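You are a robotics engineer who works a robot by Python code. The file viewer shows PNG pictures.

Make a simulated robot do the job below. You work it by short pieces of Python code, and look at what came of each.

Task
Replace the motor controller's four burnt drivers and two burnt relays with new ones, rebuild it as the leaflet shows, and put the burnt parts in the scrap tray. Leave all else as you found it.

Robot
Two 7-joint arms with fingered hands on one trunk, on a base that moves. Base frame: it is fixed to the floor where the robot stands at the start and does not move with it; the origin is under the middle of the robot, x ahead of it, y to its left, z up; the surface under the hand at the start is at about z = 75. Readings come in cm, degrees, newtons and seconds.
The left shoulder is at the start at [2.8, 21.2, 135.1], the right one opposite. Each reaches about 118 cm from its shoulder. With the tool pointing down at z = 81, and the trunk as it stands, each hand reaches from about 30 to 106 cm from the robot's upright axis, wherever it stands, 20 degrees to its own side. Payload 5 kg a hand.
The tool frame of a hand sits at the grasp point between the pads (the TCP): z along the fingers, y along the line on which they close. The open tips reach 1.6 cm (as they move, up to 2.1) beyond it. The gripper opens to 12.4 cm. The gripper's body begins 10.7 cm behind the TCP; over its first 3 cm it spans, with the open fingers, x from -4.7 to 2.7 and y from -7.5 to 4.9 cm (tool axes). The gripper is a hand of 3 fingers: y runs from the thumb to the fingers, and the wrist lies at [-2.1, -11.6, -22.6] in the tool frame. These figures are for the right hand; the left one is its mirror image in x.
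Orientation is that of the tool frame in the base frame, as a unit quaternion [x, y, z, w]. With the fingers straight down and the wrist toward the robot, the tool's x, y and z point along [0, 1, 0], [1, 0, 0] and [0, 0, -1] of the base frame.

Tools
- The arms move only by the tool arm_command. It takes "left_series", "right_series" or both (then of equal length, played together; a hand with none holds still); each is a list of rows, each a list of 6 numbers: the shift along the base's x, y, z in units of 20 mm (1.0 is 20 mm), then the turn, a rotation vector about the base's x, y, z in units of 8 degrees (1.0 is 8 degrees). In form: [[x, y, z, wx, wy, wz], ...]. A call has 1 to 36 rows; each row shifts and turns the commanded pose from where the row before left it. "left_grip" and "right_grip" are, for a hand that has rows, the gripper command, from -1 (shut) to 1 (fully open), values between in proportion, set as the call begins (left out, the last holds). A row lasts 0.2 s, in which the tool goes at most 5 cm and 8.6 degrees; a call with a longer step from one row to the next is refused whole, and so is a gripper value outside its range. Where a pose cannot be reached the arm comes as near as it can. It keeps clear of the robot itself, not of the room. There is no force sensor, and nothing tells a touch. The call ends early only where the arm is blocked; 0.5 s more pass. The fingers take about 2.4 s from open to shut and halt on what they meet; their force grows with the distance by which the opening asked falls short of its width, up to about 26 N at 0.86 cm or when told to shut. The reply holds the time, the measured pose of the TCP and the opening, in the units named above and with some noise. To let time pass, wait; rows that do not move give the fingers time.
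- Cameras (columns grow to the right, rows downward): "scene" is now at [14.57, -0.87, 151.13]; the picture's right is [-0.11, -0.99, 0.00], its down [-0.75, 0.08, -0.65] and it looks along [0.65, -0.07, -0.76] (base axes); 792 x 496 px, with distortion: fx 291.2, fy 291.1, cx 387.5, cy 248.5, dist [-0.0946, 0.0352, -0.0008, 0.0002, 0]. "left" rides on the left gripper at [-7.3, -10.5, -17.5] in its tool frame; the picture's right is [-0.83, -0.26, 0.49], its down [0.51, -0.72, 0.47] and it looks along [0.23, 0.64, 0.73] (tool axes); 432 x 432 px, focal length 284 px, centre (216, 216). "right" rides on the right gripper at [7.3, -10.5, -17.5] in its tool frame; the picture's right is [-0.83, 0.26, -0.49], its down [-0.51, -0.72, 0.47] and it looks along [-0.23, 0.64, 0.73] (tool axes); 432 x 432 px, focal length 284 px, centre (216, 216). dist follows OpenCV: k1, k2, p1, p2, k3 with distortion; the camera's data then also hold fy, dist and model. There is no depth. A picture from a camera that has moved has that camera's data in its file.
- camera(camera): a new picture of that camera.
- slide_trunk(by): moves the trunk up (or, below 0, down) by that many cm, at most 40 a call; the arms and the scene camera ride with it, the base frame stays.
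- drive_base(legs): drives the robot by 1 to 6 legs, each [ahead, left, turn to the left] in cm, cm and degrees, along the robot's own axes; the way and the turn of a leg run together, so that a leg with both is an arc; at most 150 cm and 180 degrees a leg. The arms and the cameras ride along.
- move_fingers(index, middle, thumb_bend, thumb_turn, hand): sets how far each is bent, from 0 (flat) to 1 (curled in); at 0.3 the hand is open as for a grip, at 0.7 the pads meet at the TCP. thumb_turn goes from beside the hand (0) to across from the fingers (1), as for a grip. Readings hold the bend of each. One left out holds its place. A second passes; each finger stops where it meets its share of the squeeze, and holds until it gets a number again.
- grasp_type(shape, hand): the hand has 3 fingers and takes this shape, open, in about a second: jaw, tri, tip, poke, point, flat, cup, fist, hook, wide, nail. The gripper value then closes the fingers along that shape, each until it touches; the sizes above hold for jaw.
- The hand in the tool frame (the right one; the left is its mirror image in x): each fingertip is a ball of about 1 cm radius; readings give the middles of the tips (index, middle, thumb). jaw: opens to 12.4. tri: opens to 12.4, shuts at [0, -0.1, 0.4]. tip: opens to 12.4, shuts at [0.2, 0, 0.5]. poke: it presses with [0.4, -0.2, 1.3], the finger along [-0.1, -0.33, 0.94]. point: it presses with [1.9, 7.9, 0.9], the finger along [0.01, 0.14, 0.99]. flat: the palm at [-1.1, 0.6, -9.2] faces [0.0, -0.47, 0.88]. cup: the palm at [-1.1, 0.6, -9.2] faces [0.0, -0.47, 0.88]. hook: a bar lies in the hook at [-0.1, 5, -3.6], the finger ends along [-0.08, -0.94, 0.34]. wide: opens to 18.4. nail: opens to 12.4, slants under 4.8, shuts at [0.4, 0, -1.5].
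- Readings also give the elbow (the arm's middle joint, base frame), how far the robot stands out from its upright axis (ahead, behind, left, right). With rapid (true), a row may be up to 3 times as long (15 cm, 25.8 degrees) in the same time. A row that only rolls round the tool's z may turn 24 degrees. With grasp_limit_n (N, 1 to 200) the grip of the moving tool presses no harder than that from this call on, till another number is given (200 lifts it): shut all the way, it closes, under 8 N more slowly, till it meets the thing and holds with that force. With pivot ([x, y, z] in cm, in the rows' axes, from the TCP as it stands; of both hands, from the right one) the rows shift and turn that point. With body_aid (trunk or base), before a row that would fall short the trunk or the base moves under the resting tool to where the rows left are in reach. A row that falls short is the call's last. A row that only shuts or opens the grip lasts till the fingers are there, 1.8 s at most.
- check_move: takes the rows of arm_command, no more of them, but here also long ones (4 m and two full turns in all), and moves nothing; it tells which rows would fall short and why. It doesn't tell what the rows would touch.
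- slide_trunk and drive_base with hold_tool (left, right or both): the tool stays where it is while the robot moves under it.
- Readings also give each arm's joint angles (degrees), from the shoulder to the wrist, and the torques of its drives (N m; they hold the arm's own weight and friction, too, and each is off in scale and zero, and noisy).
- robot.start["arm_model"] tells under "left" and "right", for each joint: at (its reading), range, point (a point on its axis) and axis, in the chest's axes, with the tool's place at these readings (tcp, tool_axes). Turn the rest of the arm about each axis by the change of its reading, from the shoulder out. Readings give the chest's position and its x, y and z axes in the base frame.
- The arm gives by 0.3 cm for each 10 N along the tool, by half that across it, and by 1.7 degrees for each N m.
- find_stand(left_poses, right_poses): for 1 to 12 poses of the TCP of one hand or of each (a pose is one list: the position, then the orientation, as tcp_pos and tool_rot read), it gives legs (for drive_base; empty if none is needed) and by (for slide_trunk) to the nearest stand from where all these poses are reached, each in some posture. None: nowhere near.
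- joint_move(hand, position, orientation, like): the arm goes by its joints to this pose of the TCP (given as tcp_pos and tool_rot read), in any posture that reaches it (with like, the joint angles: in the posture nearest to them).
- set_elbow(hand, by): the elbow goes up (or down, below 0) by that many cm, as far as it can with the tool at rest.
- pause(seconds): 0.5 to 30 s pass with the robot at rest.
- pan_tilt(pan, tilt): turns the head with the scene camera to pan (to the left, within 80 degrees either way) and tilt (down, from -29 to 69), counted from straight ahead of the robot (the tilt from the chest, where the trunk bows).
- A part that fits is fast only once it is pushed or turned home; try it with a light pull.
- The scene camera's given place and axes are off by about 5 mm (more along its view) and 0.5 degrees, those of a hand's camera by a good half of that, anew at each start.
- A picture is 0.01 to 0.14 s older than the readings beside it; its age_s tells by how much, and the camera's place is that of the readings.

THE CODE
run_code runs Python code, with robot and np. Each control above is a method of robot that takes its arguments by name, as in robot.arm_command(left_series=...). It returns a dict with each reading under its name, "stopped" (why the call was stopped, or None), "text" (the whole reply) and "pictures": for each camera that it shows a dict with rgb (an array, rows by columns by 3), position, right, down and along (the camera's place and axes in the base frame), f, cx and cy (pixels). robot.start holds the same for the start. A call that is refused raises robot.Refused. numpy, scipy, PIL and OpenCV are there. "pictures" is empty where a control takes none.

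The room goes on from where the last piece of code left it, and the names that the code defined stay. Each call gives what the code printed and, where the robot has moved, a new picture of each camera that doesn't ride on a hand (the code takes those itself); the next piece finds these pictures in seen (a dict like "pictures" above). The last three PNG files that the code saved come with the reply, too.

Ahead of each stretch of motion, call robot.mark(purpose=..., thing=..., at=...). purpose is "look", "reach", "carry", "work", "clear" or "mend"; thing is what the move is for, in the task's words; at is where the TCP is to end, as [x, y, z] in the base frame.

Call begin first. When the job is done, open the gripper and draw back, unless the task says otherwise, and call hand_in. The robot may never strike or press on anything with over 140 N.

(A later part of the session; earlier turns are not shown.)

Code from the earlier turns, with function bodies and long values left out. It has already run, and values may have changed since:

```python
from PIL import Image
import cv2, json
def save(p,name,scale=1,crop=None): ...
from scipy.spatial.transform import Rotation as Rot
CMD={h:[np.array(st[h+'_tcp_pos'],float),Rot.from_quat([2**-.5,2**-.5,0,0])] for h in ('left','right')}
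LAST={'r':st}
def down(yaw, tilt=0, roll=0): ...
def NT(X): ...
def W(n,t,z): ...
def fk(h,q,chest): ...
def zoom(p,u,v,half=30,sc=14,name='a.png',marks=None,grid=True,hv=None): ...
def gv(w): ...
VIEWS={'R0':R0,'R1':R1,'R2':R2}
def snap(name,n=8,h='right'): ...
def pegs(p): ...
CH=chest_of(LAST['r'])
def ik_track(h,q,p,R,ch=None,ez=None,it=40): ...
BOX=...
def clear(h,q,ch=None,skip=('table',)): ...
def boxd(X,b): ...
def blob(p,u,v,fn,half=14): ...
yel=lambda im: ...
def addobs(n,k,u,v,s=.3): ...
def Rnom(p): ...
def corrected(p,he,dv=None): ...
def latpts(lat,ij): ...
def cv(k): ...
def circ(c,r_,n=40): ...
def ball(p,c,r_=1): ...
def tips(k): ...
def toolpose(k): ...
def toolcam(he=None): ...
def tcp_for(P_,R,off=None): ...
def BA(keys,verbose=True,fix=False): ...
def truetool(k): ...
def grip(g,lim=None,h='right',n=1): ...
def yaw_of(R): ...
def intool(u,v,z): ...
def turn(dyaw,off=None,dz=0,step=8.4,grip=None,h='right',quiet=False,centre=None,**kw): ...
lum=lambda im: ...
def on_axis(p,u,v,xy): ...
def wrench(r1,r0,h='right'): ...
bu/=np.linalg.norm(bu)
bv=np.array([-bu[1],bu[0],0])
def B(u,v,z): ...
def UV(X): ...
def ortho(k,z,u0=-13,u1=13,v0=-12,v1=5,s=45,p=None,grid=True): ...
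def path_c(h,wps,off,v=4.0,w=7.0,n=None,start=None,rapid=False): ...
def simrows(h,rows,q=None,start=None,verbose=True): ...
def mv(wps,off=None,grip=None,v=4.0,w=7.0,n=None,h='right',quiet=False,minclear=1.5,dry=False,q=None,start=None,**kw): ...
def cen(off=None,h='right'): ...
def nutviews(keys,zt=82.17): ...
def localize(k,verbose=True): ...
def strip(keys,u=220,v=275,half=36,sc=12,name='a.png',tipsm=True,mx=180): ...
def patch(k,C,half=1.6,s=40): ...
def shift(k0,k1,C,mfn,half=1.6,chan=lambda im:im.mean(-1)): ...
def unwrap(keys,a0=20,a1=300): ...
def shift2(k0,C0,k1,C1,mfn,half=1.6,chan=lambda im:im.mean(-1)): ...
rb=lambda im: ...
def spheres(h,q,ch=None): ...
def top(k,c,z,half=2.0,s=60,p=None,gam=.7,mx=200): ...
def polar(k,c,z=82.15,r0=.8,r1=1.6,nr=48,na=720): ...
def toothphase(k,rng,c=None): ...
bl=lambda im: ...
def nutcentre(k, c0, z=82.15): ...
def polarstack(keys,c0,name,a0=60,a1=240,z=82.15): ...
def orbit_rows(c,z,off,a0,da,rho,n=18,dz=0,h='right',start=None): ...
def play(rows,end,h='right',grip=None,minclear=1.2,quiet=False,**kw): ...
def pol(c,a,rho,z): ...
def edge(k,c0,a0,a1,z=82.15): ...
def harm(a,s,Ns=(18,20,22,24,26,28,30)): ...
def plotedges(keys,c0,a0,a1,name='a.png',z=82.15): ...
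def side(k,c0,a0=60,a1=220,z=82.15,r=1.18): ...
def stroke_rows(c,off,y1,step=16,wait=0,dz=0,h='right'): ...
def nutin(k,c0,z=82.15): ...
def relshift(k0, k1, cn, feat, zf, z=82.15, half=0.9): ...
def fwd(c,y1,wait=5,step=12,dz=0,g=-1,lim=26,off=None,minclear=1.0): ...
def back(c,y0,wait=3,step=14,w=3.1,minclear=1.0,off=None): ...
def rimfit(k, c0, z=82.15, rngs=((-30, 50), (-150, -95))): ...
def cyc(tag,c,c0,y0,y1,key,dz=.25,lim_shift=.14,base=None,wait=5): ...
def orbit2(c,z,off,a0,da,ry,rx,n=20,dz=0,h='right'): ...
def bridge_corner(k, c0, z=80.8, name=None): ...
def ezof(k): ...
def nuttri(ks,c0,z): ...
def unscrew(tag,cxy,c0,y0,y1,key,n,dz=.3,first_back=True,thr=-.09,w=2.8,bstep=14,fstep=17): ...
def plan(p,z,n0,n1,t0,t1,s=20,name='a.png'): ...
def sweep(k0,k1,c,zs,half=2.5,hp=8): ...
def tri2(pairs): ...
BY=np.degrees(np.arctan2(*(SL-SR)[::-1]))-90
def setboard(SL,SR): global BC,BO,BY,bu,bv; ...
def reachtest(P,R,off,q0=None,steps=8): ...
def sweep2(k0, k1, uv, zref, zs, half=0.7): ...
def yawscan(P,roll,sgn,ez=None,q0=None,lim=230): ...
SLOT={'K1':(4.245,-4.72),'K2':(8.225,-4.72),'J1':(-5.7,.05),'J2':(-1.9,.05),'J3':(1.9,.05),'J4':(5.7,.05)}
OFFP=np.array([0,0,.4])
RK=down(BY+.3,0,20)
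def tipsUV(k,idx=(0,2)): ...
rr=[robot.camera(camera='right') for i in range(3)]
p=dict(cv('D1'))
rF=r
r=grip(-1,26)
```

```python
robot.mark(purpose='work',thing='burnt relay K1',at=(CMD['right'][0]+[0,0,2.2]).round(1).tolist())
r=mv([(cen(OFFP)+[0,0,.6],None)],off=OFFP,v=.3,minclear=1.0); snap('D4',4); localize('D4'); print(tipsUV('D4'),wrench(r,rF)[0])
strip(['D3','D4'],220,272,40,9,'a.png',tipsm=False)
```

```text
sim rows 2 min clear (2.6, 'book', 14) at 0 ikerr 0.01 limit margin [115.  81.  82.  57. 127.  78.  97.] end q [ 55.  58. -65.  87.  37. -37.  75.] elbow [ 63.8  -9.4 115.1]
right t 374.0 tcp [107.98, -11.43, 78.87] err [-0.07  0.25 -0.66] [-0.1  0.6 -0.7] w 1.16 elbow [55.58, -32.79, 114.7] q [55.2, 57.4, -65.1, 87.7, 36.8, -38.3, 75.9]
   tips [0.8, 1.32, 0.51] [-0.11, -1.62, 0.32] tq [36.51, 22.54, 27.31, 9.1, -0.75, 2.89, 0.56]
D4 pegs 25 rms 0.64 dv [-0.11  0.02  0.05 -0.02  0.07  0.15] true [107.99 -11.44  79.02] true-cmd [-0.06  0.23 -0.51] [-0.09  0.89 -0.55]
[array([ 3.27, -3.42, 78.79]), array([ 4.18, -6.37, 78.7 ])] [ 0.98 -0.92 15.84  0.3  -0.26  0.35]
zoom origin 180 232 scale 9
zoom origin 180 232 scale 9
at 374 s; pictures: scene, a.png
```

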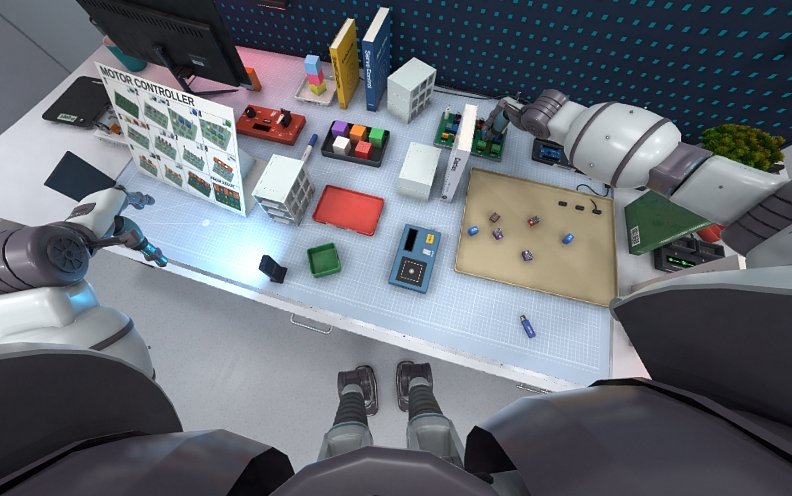

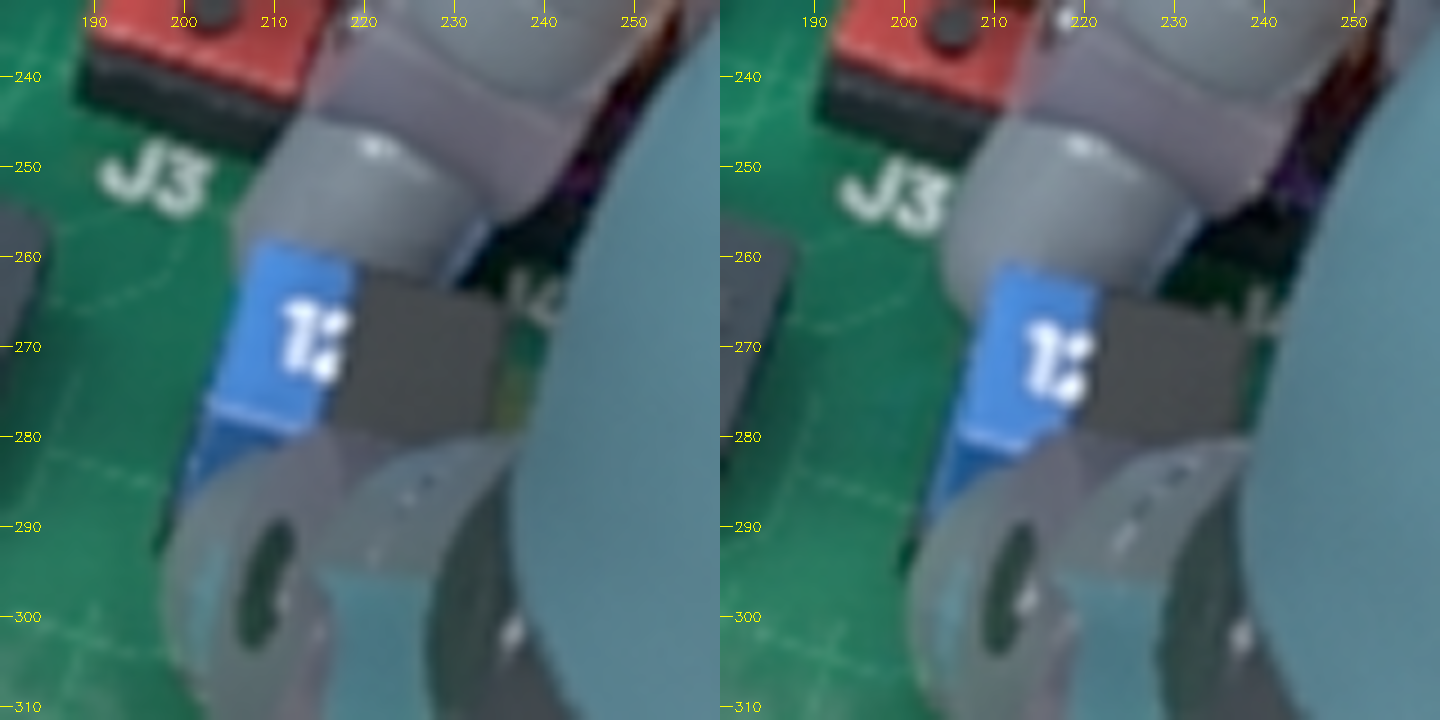

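```python
Image.fromarray(np.vstack([ortho(k,76.42,-11,11,-12,3,50) for k in ('D2','D4')])).save('a.png')
def regist(k0,k1,c,z,hf=.8,ch=None):
    a=top(k0,c,z,hf,60,gam=1,mx=255).astype(np.float32); b=top(k1,c,z,hf,60,gam=1,mx=255).astype(np.float32)
    g=lambda im: cv2.GaussianBlur(im[18:].mean(2),(0,0),1.5)
    M=np.eye(2,3,dtype=np.float32)
    try: cc,M=cv2.findTransformECC(g(a),g(b),M,cv2.MOTION_TRANSLATION,(3,200,1e-6),None,1)
    except Exception: return None
    d=np.array([-M[1,2],-M[0,2],0])/60; return np.array([d@bu,d@bv]).round(3)
for nm,c,z in [('K1 text',B(3.8,-4.7,0),79.36),('RF',B(-.75,-4.7,0),78.38),('J1',B(-5.7,-2.1,0),76.42),('J3',B(1.9,-2.1,0),76.42),('CPU',B(-6.1,-6.45,0),76.42),('table',B(-4,5,0),75.0)]:
    print(nm,[regist('D2',k,c,z) for k in ('D3','D4')])
print(UV(cv('D4')['position']))
```

```text
K1 text [array([-0.012,  0.026]), array([-0.014,  0.017])]
RF [array([-0.003,  0.025]), array([0.009, 0.023])]
J1 [array([-0.014,  0.016]), array([-0.004,  0.013])]
J3 [array([0.001, 0.011]), array([0.007, 0.017])]
CPU [array([-0.019,  0.004]), array([-0.003,  0.006])]
table [array([-0.002, -0.002]), array([0.069, 0.015])]
[  2.99017125 -14.84826434  98.12737056]
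at 374 s; pictures: a.png
```

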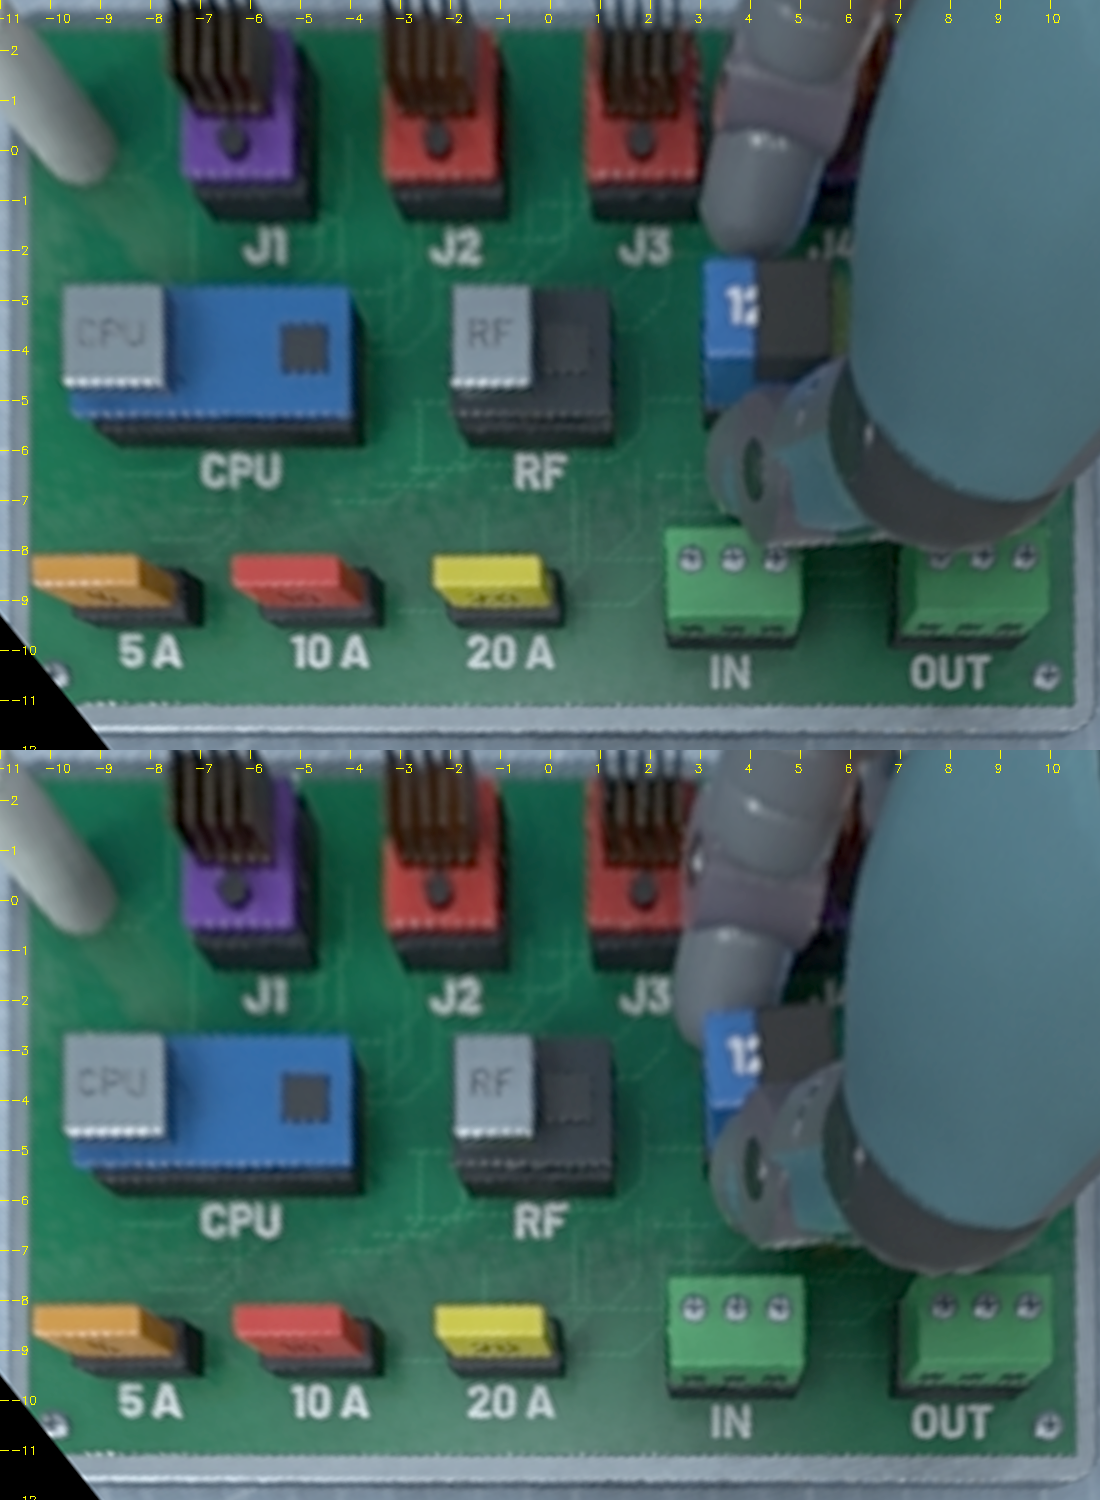

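```python
r=turn(-10,np.array([.3,0,.4]),step=3.4,centre=cen([.3,0,.4])+bu*.12); snap('D5',4); localize('D5'); print(tipsUV('D5'),wrench(r,rF)[0])
print([regist('D2','D5',c,z) for c,z in [(B(3.8,-4.7,0),79.36),(B(1.9,-2.1,0),76.42)]])
strip(['D4','D5'],220,272,40,9,'a.png',tipsm=False)
```

```text
right t 375.1 tcp [107.99, -11.61, 79.64] err [0.05 0.14 0.11] [ 0.   0.2 -0.6] w 1.05 elbow [55.3, -32.54, 113.86] q [53.2, 56.6, -62.6, 90.4, 28.1, -45.9, 89.6]
   tips [0.4, 1.57, 0.46] [-0.11, -1.62, 0.32] tq [24.07, 21.07, 16.97, 5.13, -0.35, 0.01, 0.25]
D5 pegs 31 rms 0.69 dv [-0.07 -0.03 -0.03  0.24  0.    0.01] true [107.88 -11.62  79.61] true-cmd [-0.06  0.13  0.08] [ 0.39  0.16 -0.51]
[array([ 4.16, -3.14, 79.3 ]), array([ 4.11, -6.38, 79.28])] [-0.51 -0.29 -0.97 -0.34 -0.23 -0.38]
[array([0.343, 0.237]), array([-0.001, -0.017])]
zoom origin 180 232 scale 9
zoom origin 180 232 scale 9
at 375 s; pictures: scene, a.png
```

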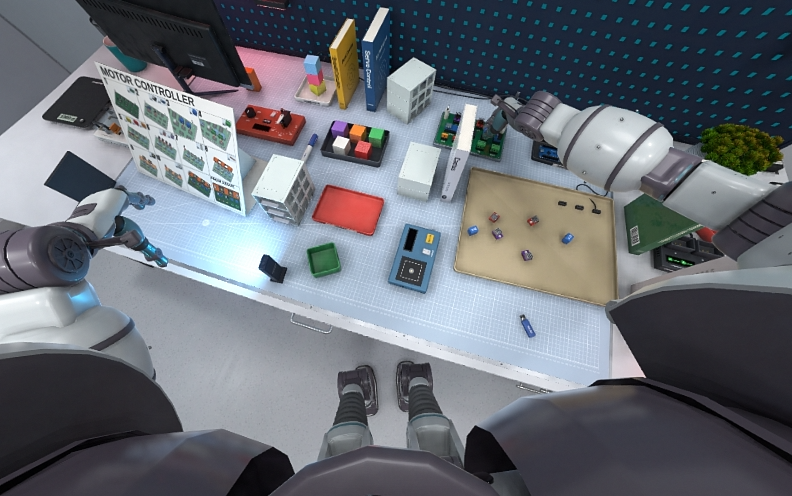

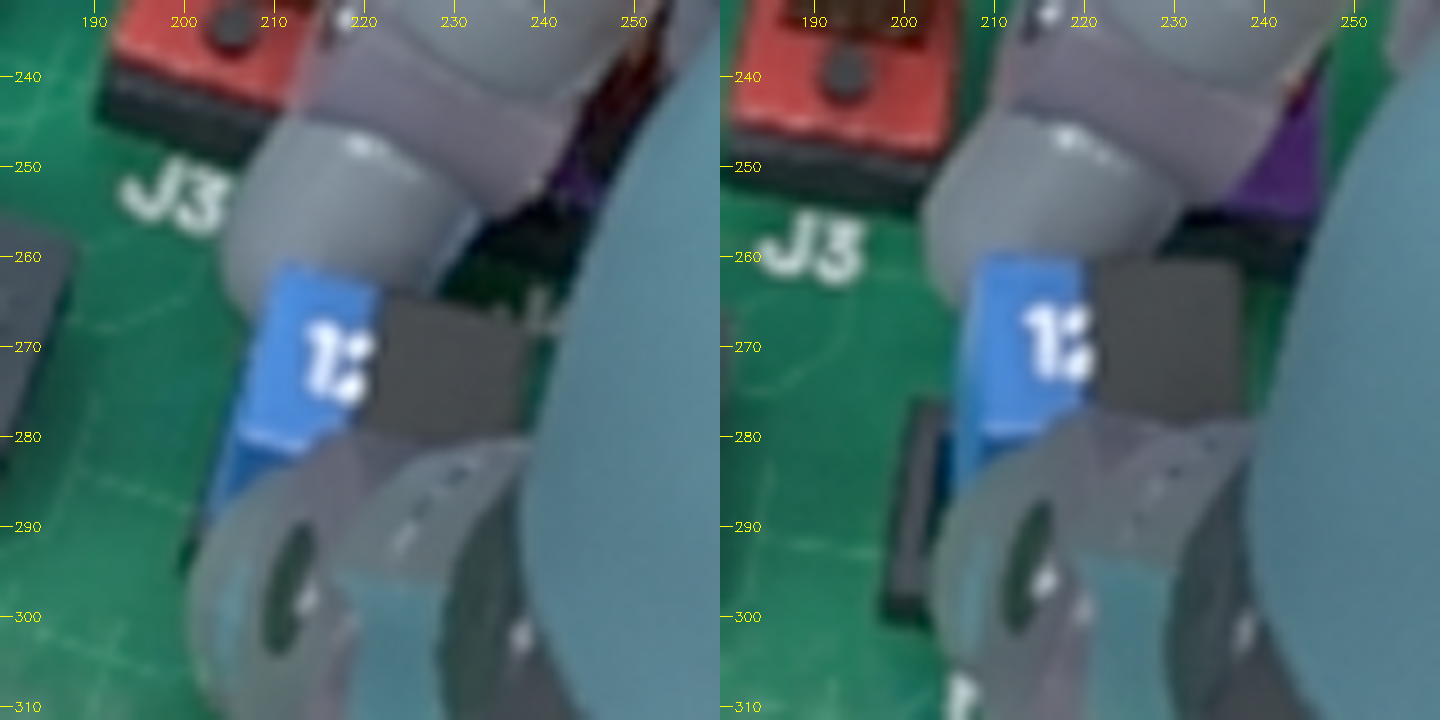

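```python
robot.mark(purpose='carry',thing='burnt relay K1',at=W(68,69.5,78).round(1).tolist())
r=mv([(cen(OFFP)+[0,0,2.6],None)],off=OFFP,v=1.0,minclear=1.0,grasp_limit_n=14); p=snap('D6',8); localize('D6'); save(p,'r.png',2); print(r['right_grip_width'])
Image.fromarray(ortho('D6',77.4,-1,11,-8,3,110)).save('a.png')
BOX['tester']=((51,36.5,75),(68,47,78.5)); BOX['light']=((NT([68,52,0])[0]-4,NT([68,52,0])[1]-4,75),(NT([68,52,0])[0]+4,NT([68,52,0])[1]+4,88.5))
Rk=CMD['right'][1]; Rt_=Rot.from_euler('z',15,degrees=True)*Rk
wpT=[(W(100,26,87),Rk),(W(80,24,89),Rk),(W(68.5,36,88),Rk),(W(67.5,58,85),Rt_),(W(68,69.5,81),Rt_)]
q,e=mv(wpT,off=OFFP,dry=True,v=4.6)
mv([(W(68,69.5,77.5),None)],off=OFFP,dry=True,q=q,start=e)
```

```text
sim rows 4 min clear (1.1, 'book', 14) at 0 ikerr 0.01 limit margin [116.  80.  84.  52. 134.  68.  83.] end q [ 54.  58. -62.  92.  30. -47.  88.] elbow [ 63.5  -9.7 115. ]
right t 376.4 tcp [107.9, -11.51, 81.92] err [-0.04  0.24 -0.21] [ 0.   0.2 -0.5] w 1.26 elbow [54.92, -33.14, 114.76] q [54.1, 57.8, -61.8, 92.8, 29.6, -48.0, 88.7]
   tips [0.19, 1.64, 0.45] [0.51, -1.64, 0.39] tq [26.64, 21.32, 18.86, 6.28, -0.62, 0.48, 0.18]
D6 pegs 34 rms 0.65 dv [ 0.01 -0.09  0.12 -0.02 -0.05  0.19] true [107.83 -11.58  82.06] true-cmd [-0.11  0.17 -0.07] [ 0.11  0.28 -0.34]
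1.26
sim rows 20 min clear (4.0, 'book', 14) at 0 ikerr 0.0 limit margin [103.  46.  73.   3. 132.  30.  55.] end q [ 49.  23. -74. 111.   2. -82. 101.] elbow [61.8 14.7 99. ]
sim rows 1 min clear (6.2, 'cab3', 14) at 0 ikerr 0.0 limit margin [114.  46.  72.  37. 164.  36.  70.] end q [ 48.  23. -75. 107.   0. -79. 102.] elbow [60.9 14.5 98.2]
at 376 s; pictures: scene, r.png, a.png
```

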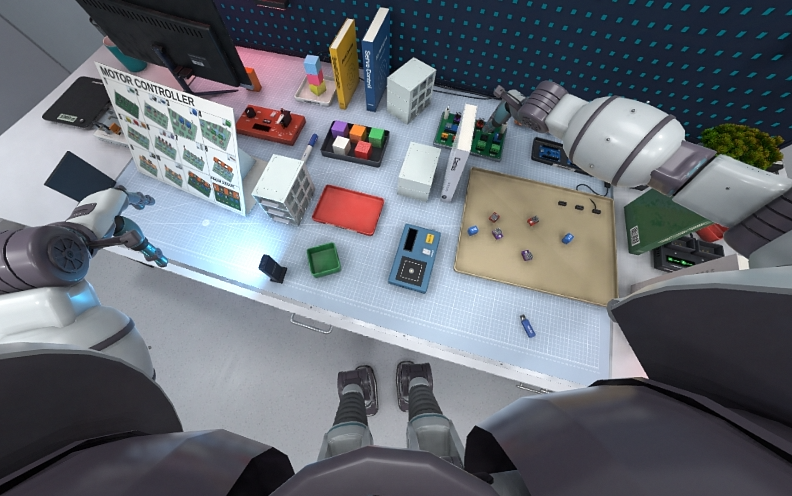

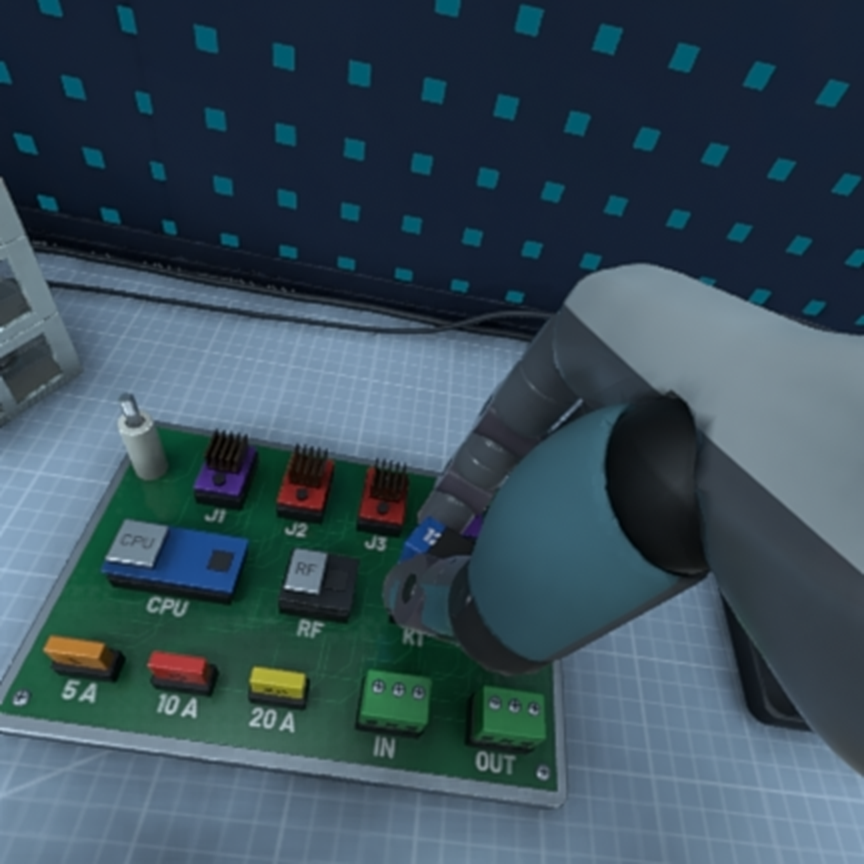

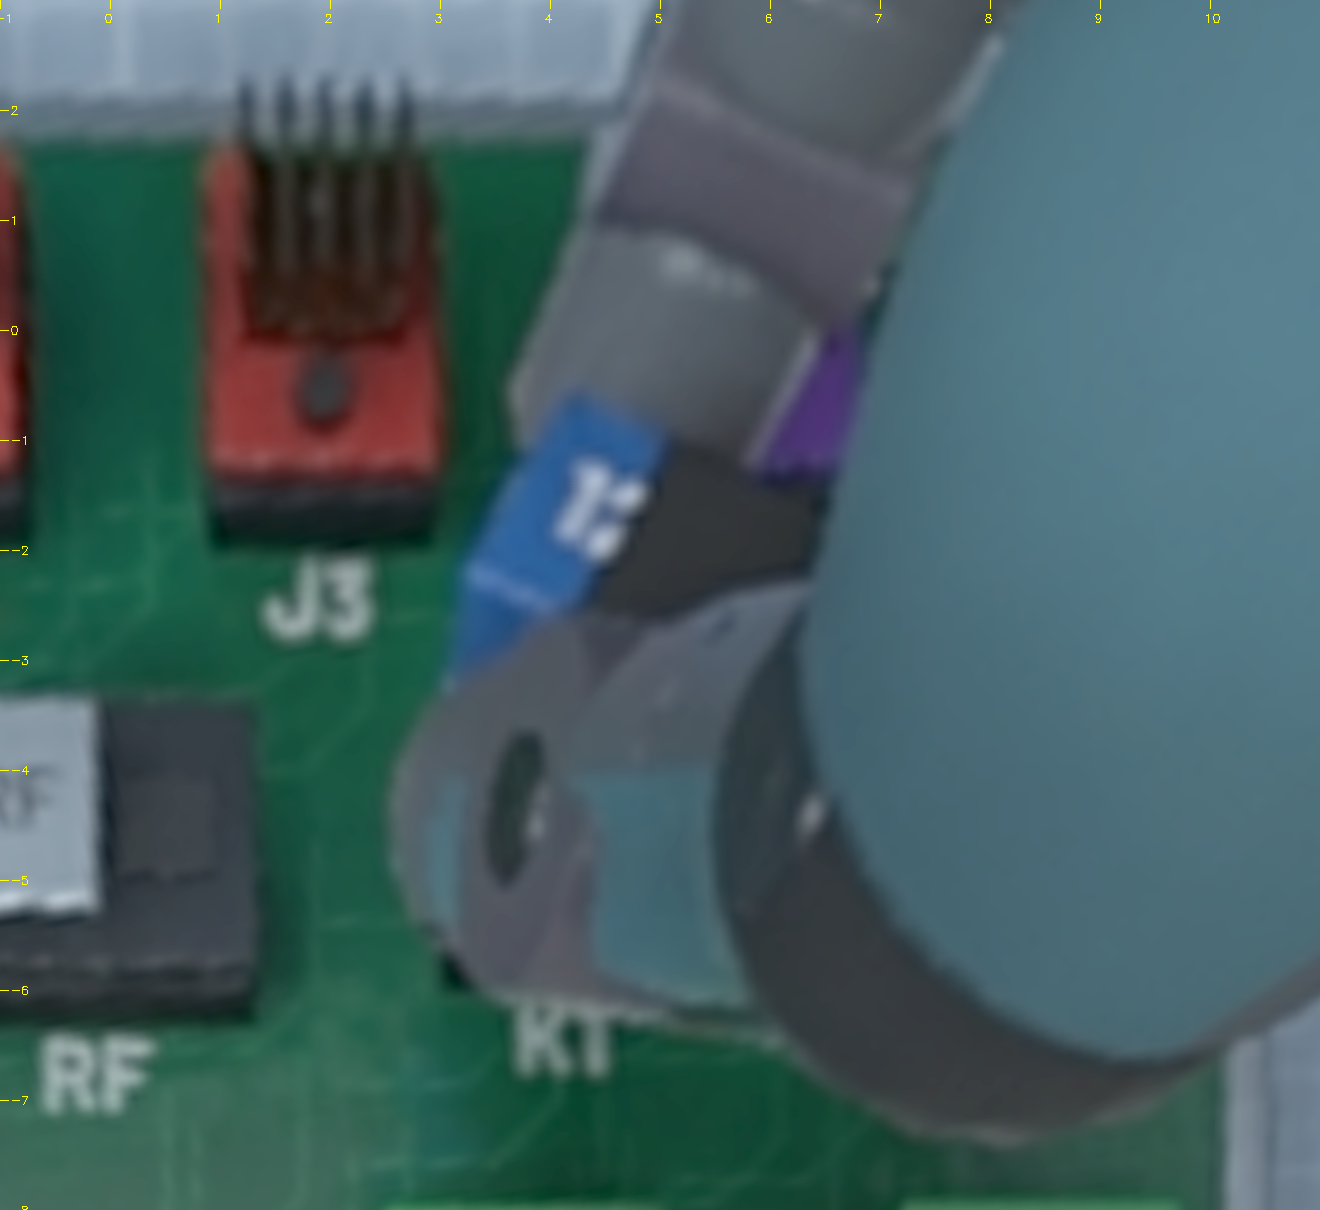

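```python
def trace(rows,q=None,start=None,every=2,h='right'):
    q=LAST['r'][h+'_joint angles'] if q is None else q; p,R=start or CMD[h]
    for i,row in enumerate(rows):
        p=p+row[:3]*2; R=Rot.from_rotvec(np.radians(row[3:]*8))*R; q,e=ik_track(h,q,p,R)
        if i%every==0 or i==len(rows)-1: print(i,NT(p),round(yaw_of(R)),'q',q.round().astype(int),'elbow',NT(fk(h,q,CH)[2][3]),clear(h,q),round(e,1))
    return q
RZ=lambda a,R=None: Rot.from_euler('z',a,degrees=True)*(R or CMD['right'][1])
wpT=[(W(99,26,86),Rk),(W(80,24,86.5),RZ(15)),(W(69.5,36,85),RZ(30)),(W(68,56,83.5),RZ(25)),(W(68,69.5,80.5),RZ(20))]
rows,e=path_c('right',wpT,OFFP,4.6,7); trace(rows)
print(robot.check_move(right_series=rows.tolist())['text'])
```

```text
0 [103.1  28.8  83.6] -33 q [ 53  61 -62  96  30 -48  89] elbow [ 62.6 -11.4 116.2] (3.8, 'book', 14) 0.0
2 [97.4 25.3 86.5] -31 q [ 50  69 -61 107  30 -48  92] elbow [ 59.3 -16.5 120.3] (8.5, 'book', 14) 0.0
4 [88.5 23.5 86.8] -25 q [ 44  78 -62 117  25 -43  97] elbow [ 55.6 -20.7 124.7] (11.1, 'book', 14) 0.0
6 [80.6 23.7 86.9] -18 q [ 39  83 -63 126  18 -40 100] elbow [ 53.4 -22.6 127.7] (12.2, 'book', 21) 0.0
8 [74.8 28.  86.4] -11 q [ 38  81 -65 131  14 -41  98] elbow [ 53.7 -22.1 125.9] (7.4, 'book', 21) 0.0
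10 [69.7 35.4 85.4] -3 q [ 39  73 -67 133  13 -47  91] elbow [ 55.6 -19.1 120. ] (2.2, 'book', 21) 0.0
12 [68.1 43.2 84.8] -4 q [ 41  61 -68 133  11 -59  91] elbow [ 57.9 -13.3 112.4] (3.4, 'book', 18) 0.0
14 [68.1 51.6 84.3] -6 q [ 43  48 -68 128   9 -68  91] elbow [ 60.1  -5.2 106. ] (4.2, 'cab1', 21) 0.0
16 [67.9 59.8 83.3] -9 q [ 45  37 -70 122   7 -75  92] elbow [ 61.    3.4 101.5] (6.5, 'cab1', 18) 0.0
18 [68.  67.4 81.4] -12 q [ 47  26 -71 113   4 -78  94] elbow [60.8 11.6 98.6] (7.8, 'cab3', 21) 0.0
19 [68.  69.4 80.9] -13 q [ 47  24 -71 110   3 -78  94] elbow [60.6 13.7 98.1] (5.9, 'cab3', 21) 0.0
every row is in reach
right fingertips at the last pose, as now bent (base frame): [[90.9, 38.5, 80.4], [88.2, 35.1, 87.1], [87.8, 39.5, 80.7]]
at 376 s; pictures: scene
```

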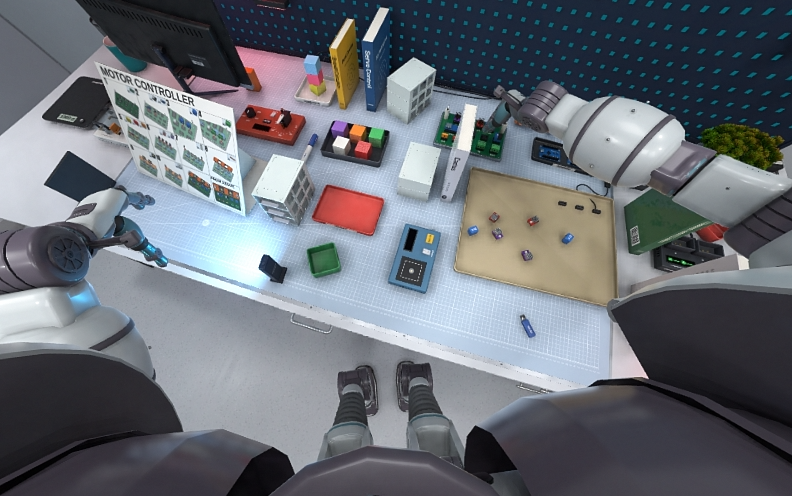

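```python
wpT=[(W(99,26,86),Rk),(W(80,23.5,86.5),RZ(15)),(W(68,35,85),RZ(30)),(W(67.5,56,83.5),RZ(25)),(W(68,69,80.5),RZ(20))]
r=mv(wpT,off=OFFP,v=4.6,grasp_limit_n=8); p=snap('D7',8); save(p,'r.png',2); print(r['right_grip_width'],r['right_fingertips'],clear('right',r['right_joint angles']))
plan(cv('D7'),75.4,58,78,50,78,36)
```

```text
sim rows 19 min clear (3.9, 'book', 14) at 0 ikerr 0.0 limit margin [103.  47.  76.   9. 133.  37.  71.] end q [ 47.  24. -71. 111.   3. -78.  94.] elbow [60.5 13.2 98.1]
right t 380.7 tcp [88.91, 38.05, 80.8] err [-0.16  0.15 -0.08] [ 0.1  0.6 -0.1] w 1.38 elbow [61.41, -10.71, 98.56] q [47.2, 24.2, -71.5, 110.6, 3.7, -78.2, 94.9]
   tips [0.19, 1.64, 0.45] [-0.07, -1.59, 0.32] tq [23.17, -0.42, 13.9, 11.97, -1.21, 0.35, 0.44]
1.38 [[0.19, 1.64, 0.45], [-1.36, -0.33, -7.11], [-0.07, -1.59, 0.32]] (6.2, 'cab3', 21)
at 381 s; pictures: scene, r.png, a.png
```

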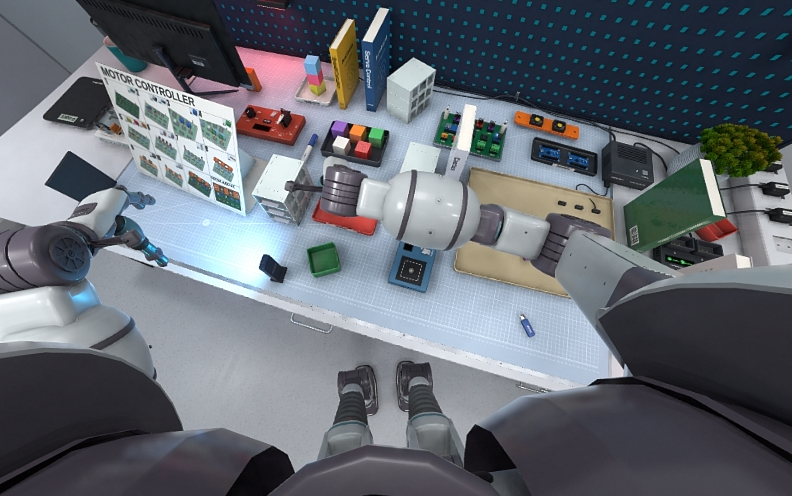

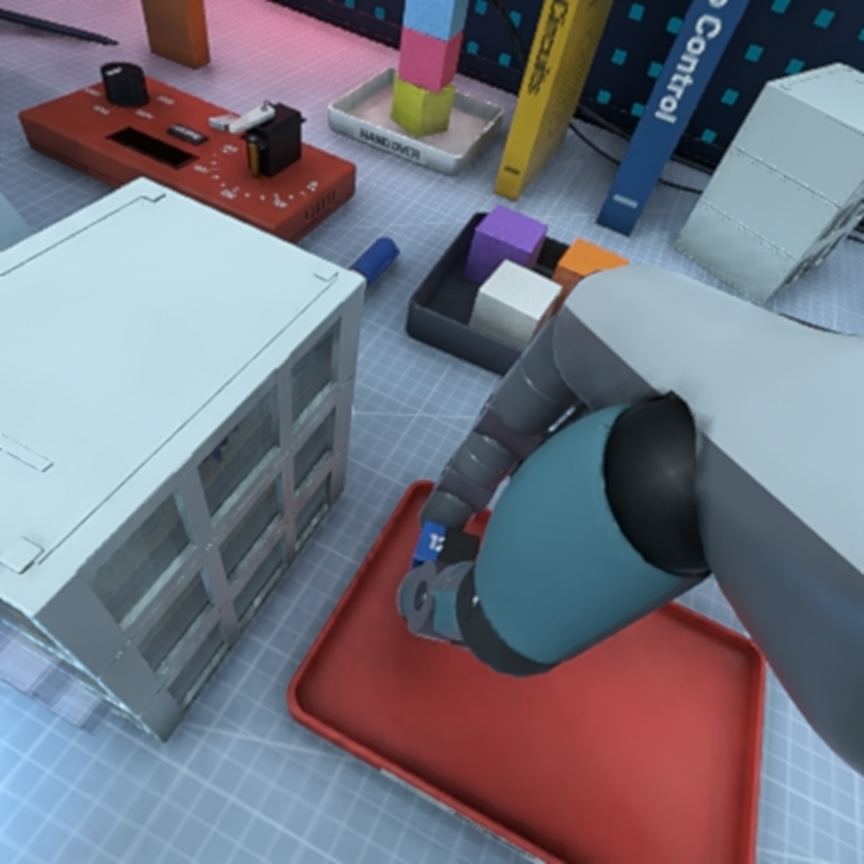

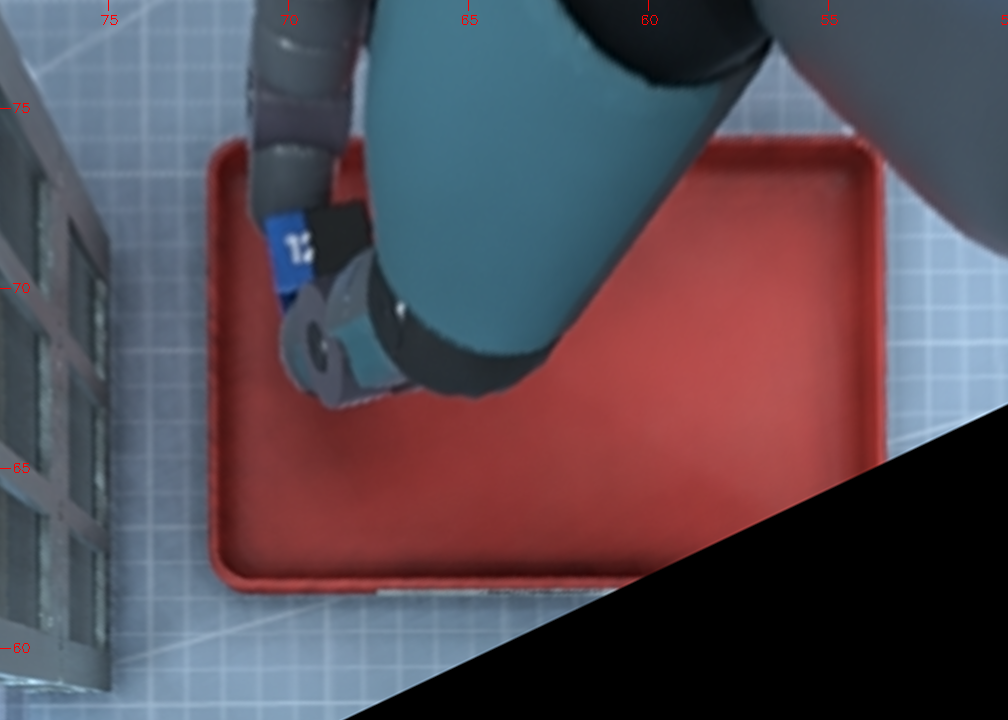

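```python
r=mv([(W(69.8,69.2,77.55),None)],off=OFFP,v=1.3); snap('D8',4)
robot.mark(purpose='clear',thing='burnt relay K1',at=(CMD['right'][0]+[0,0,5]).round(1).tolist())
r=grip(gv(3.3)); snap('D9',4)
strip(['D7','D8','D9'],220,275,36,7,'a.png',tipsm=False)
```

```text
sim rows 4 min clear (6.3, 'cab3', 21) at 1 ikerr 0.01 limit margin [113.  47.  75.  34. 161.  38.  77.] end q [ 47.  24. -72. 106.   3. -73.  95.] elbow [60.7 13.2 98.2]
right t 381.9 tcp [90.79, 37.6, 77.9] err [-0.02  0.2  -0.03] [-0.1  0.3 -0.5] w 1.38 elbow [61.22, -10.47, 97.9] q [46.9, 24.0, -71.8, 106.1, 2.9, -74.1, 95.2]
   tips [0.19, 1.64, 0.45] [-0.07, -1.59, 0.32] tq [24.04, 0.26, 14.17, 13.19, -1.12, 0.31, 0.33]
grip 383.6 3.27 [[0.12, 2.62, 0.57], [-1.24, -0.39, -5.9], [-0.02, -2.7, 0.45]] [90.78, 37.61, 77.93] None
zoom origin 184 239 scale 7
zoom origin 184 239 scale 7
zoom origin 184 239 scale 7
at 384 s; pictures: scene, a.png
```

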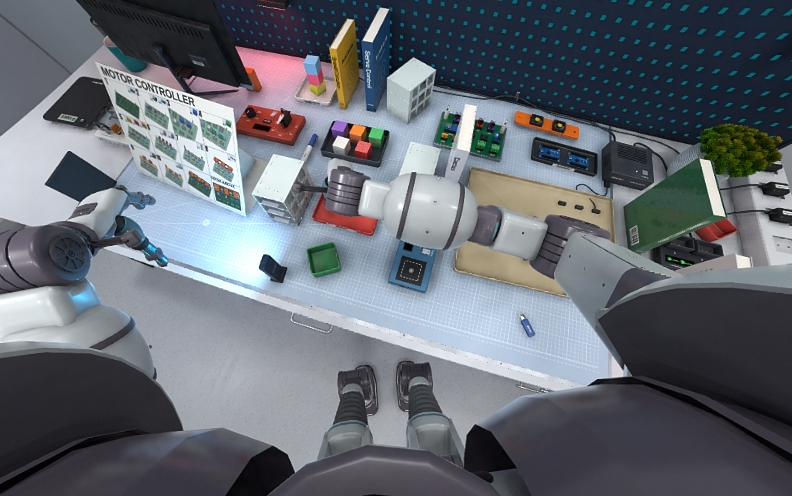

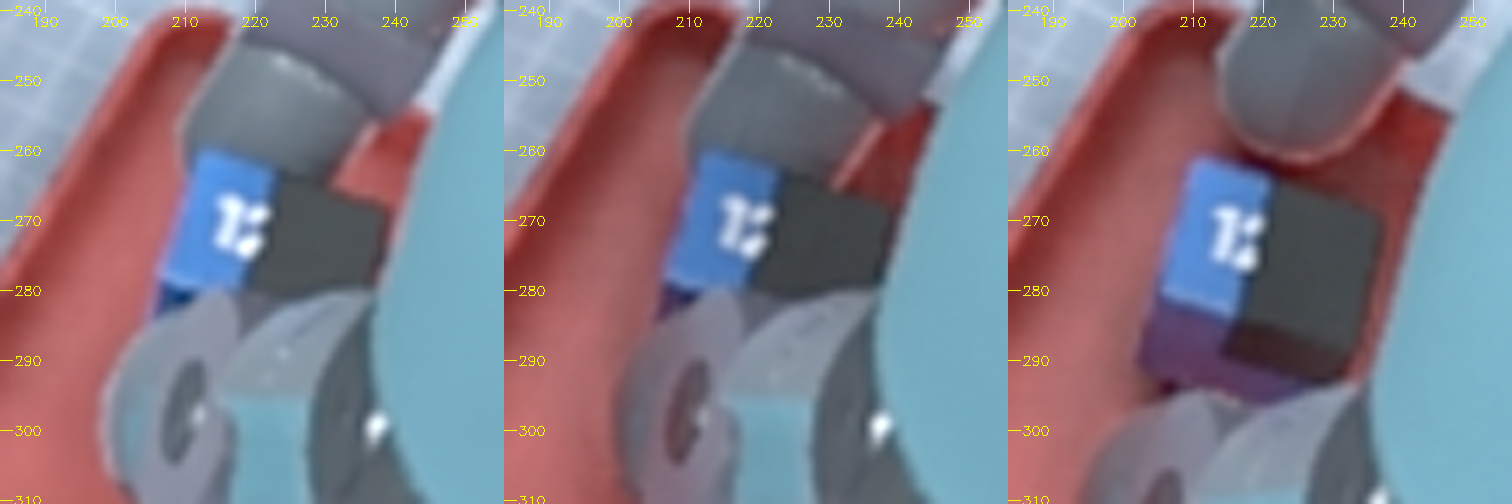

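```python
r=mv([(cen(OFFP)+[0,0,2.5],None),(W(67.5,66,83.5),None)],off=OFFP,v=[1.2,3])
r=robot.grasp_type(shape='tri',hand='right'); LAST['r']=r
OFF3=np.array([0,.08,.42])
R2=down(BY+90+.3)
robot.mark(purpose='reach',thing='burnt relay K2',at=tcp_for(B(*SLOT['K2'],78.7),R2,OFF3).round(1).tolist())
wp=[(W(66,48,84.5),down(12,0,12)),(W(67,32,85.5),down(28,0,5)),(W(80,23,86.5),down(42)),(W(97,24.5,85.5),down(58)),(B(*SLOT['K2'],82.2),R2)]
rows,e=path_c('right',wp,OFF3,4.6,7); trace(rows)
```

```text
sim rows 6 min clear (6.2, 'cab3', 21) at 0 ikerr 0.01 limit margin [113.  48.  75.  27. 159.  34.  77.] end q [ 47.  28. -71. 117.   5. -81.  95.] elbow [61.5 10.4 99.5]
right t 385.3 tcp [87.41, 35.44, 83.89] err [-0.06  0.12  0.01] [-0.1  0.3 -0.6] w 3.27 elbow [61.28, -13.79, 99.05] q [47.6, 27.8, -70.8, 117.1, 4.8, -81.5, 95.3]
   tips [0.12, 2.62, 0.57] [-0.02, -2.7, 0.45] tq [23.18, 1.53, 14.28, 11.69, -1.02, 0.09, 0.27]
0 [67.2 63.6 84. ] -9 q [ 48  31 -71 120   6 -79  93] elbow [ 62.    8.  100.5] (9.8, 'cab1', 18) 0.0
2 [66.2 55.2 84.5] 2 q [ 48  44 -73 127  12 -71  84] elbow [ 62.6  -1.1 105.5] (6.5, 'cab1', 21) 0.0
4 [66.  46.3 85. ] 14 q [ 50  57 -75 132  18 -60  73] elbow [ 61.7  -9.7 112.5] (6.7, 'cab1', 21) 0.0
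6 [65.9 37.  85.6] 23 q [ 50  71 -78 135  22 -48  62] elbow [ 58.5 -17.2 120.3] (6.0, 'book', 18) 0.0
8 [68.8 29.2 86.2] 31 q [ 54  81 -80 133  32 -35  44] elbow [ 55.3 -21.4 127.1] (5.8, 'book', 18) 0.0
10 [76.9 23.8 86.8] 39 q [ 61  84 -82 123  62 -27   9] elbow [ 54.8 -22.2 129.7] (7.5, 'book', 21) 0.0
12 [85.1 22.7 86.8] 47 q [ 66  79 -81 110  89 -31 -25] elbow [ 57.6 -20.1 128. ] (8.4, 'book', 21) 0.0
14 [94.5 23.9 86.2] 56 q [ 69  69 -78  92 106 -42 -49] elbow [ 62.8 -15.  124.3] (7.3, 'book', 21) 0.0
16 [102.3  25.7  83.8] 65 q [ 71  58 -75  71 114 -53 -69] elbow [ 67.8  -7.5 120.4] (10.0, 'book', 18) 0.0
17 [104.2  26.3  82.6] 67 q [ 71  54 -74  65 115 -57 -74] elbow [ 69.2  -4.8 119.3] (10.4, 'btray', 20) 0.0
at 386 s; pictures: scene
```

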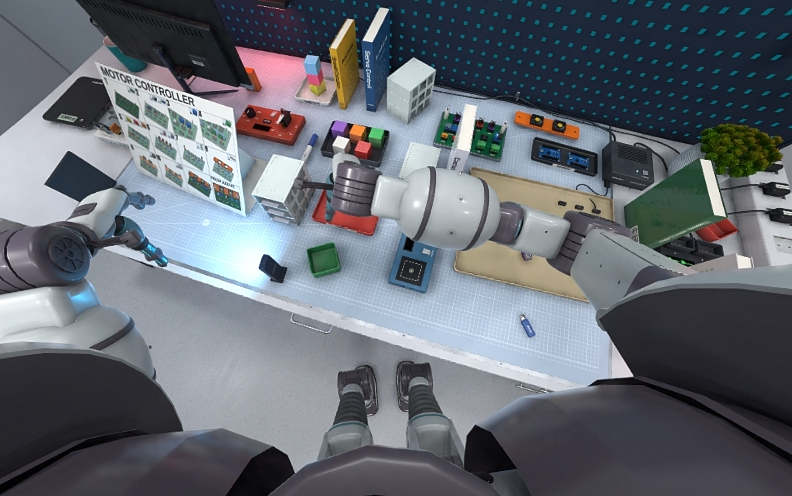

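```python
r=mv(wp,off=OFF3,v=4.6,grip=gv(3.2),grasp_limit_n=26); p=snap('E0',12); localize('E0'); save(p,'r.png',2); print(r['right_fingertips'],tipsUV('E0',(0,1,2)))
Image.fromarray(np.vstack([ortho('E0',77.4,-1,12,-8,-1,110),ortho('E0',76.42,-1,12,-8,-1,110)])).save('a.png')
```

```text
sim rows 18 min clear (5.8, 'book', 18) at 8 ikerr 0.01 limit margin [99. 54. 65.  9. 49. 36. 79.] end q [ 71.  54. -74.  65. 115. -57. -74.] elbow [ 69.2  -4.8 119.3]
right t 392.4 tcp [106.2, -15.13, 82.65] err [-0.22  0.12  0.03] [-0.1 -0.1 -0.3] w 3.14 elbow [61.86, -30.6, 118.78] q [69.7, 53.9, -72.2, 65.6, 113.0, -56.5, -72.9]
   tips [1.25, 2.42, 0.43] [-0.03, -2.76, 0.26] tq [31.57, 16.81, 17.05, 3.17, 1.24, -0.26, 0.34]
E0 pegs 7 rms 0.31 dv [-0.02  0.07 -0.06  0.12  0.06 -0.01] true [106.2  -15.13  82.72] true-cmd [-0.22  0.12  0.1 ] [-0.3  -0.01 -0.39]
[[1.25, 2.42, 0.43], [-1.18, 2.46, 0.5], [-0.03, -2.76, 0.26]] [array([ 5.86, -6.21, 82.27]), array([ 5.83, -3.78, 82.21]), array([11.04, -4.94, 82.47])]
at 392 s; pictures: scene, r.png, a.png
```

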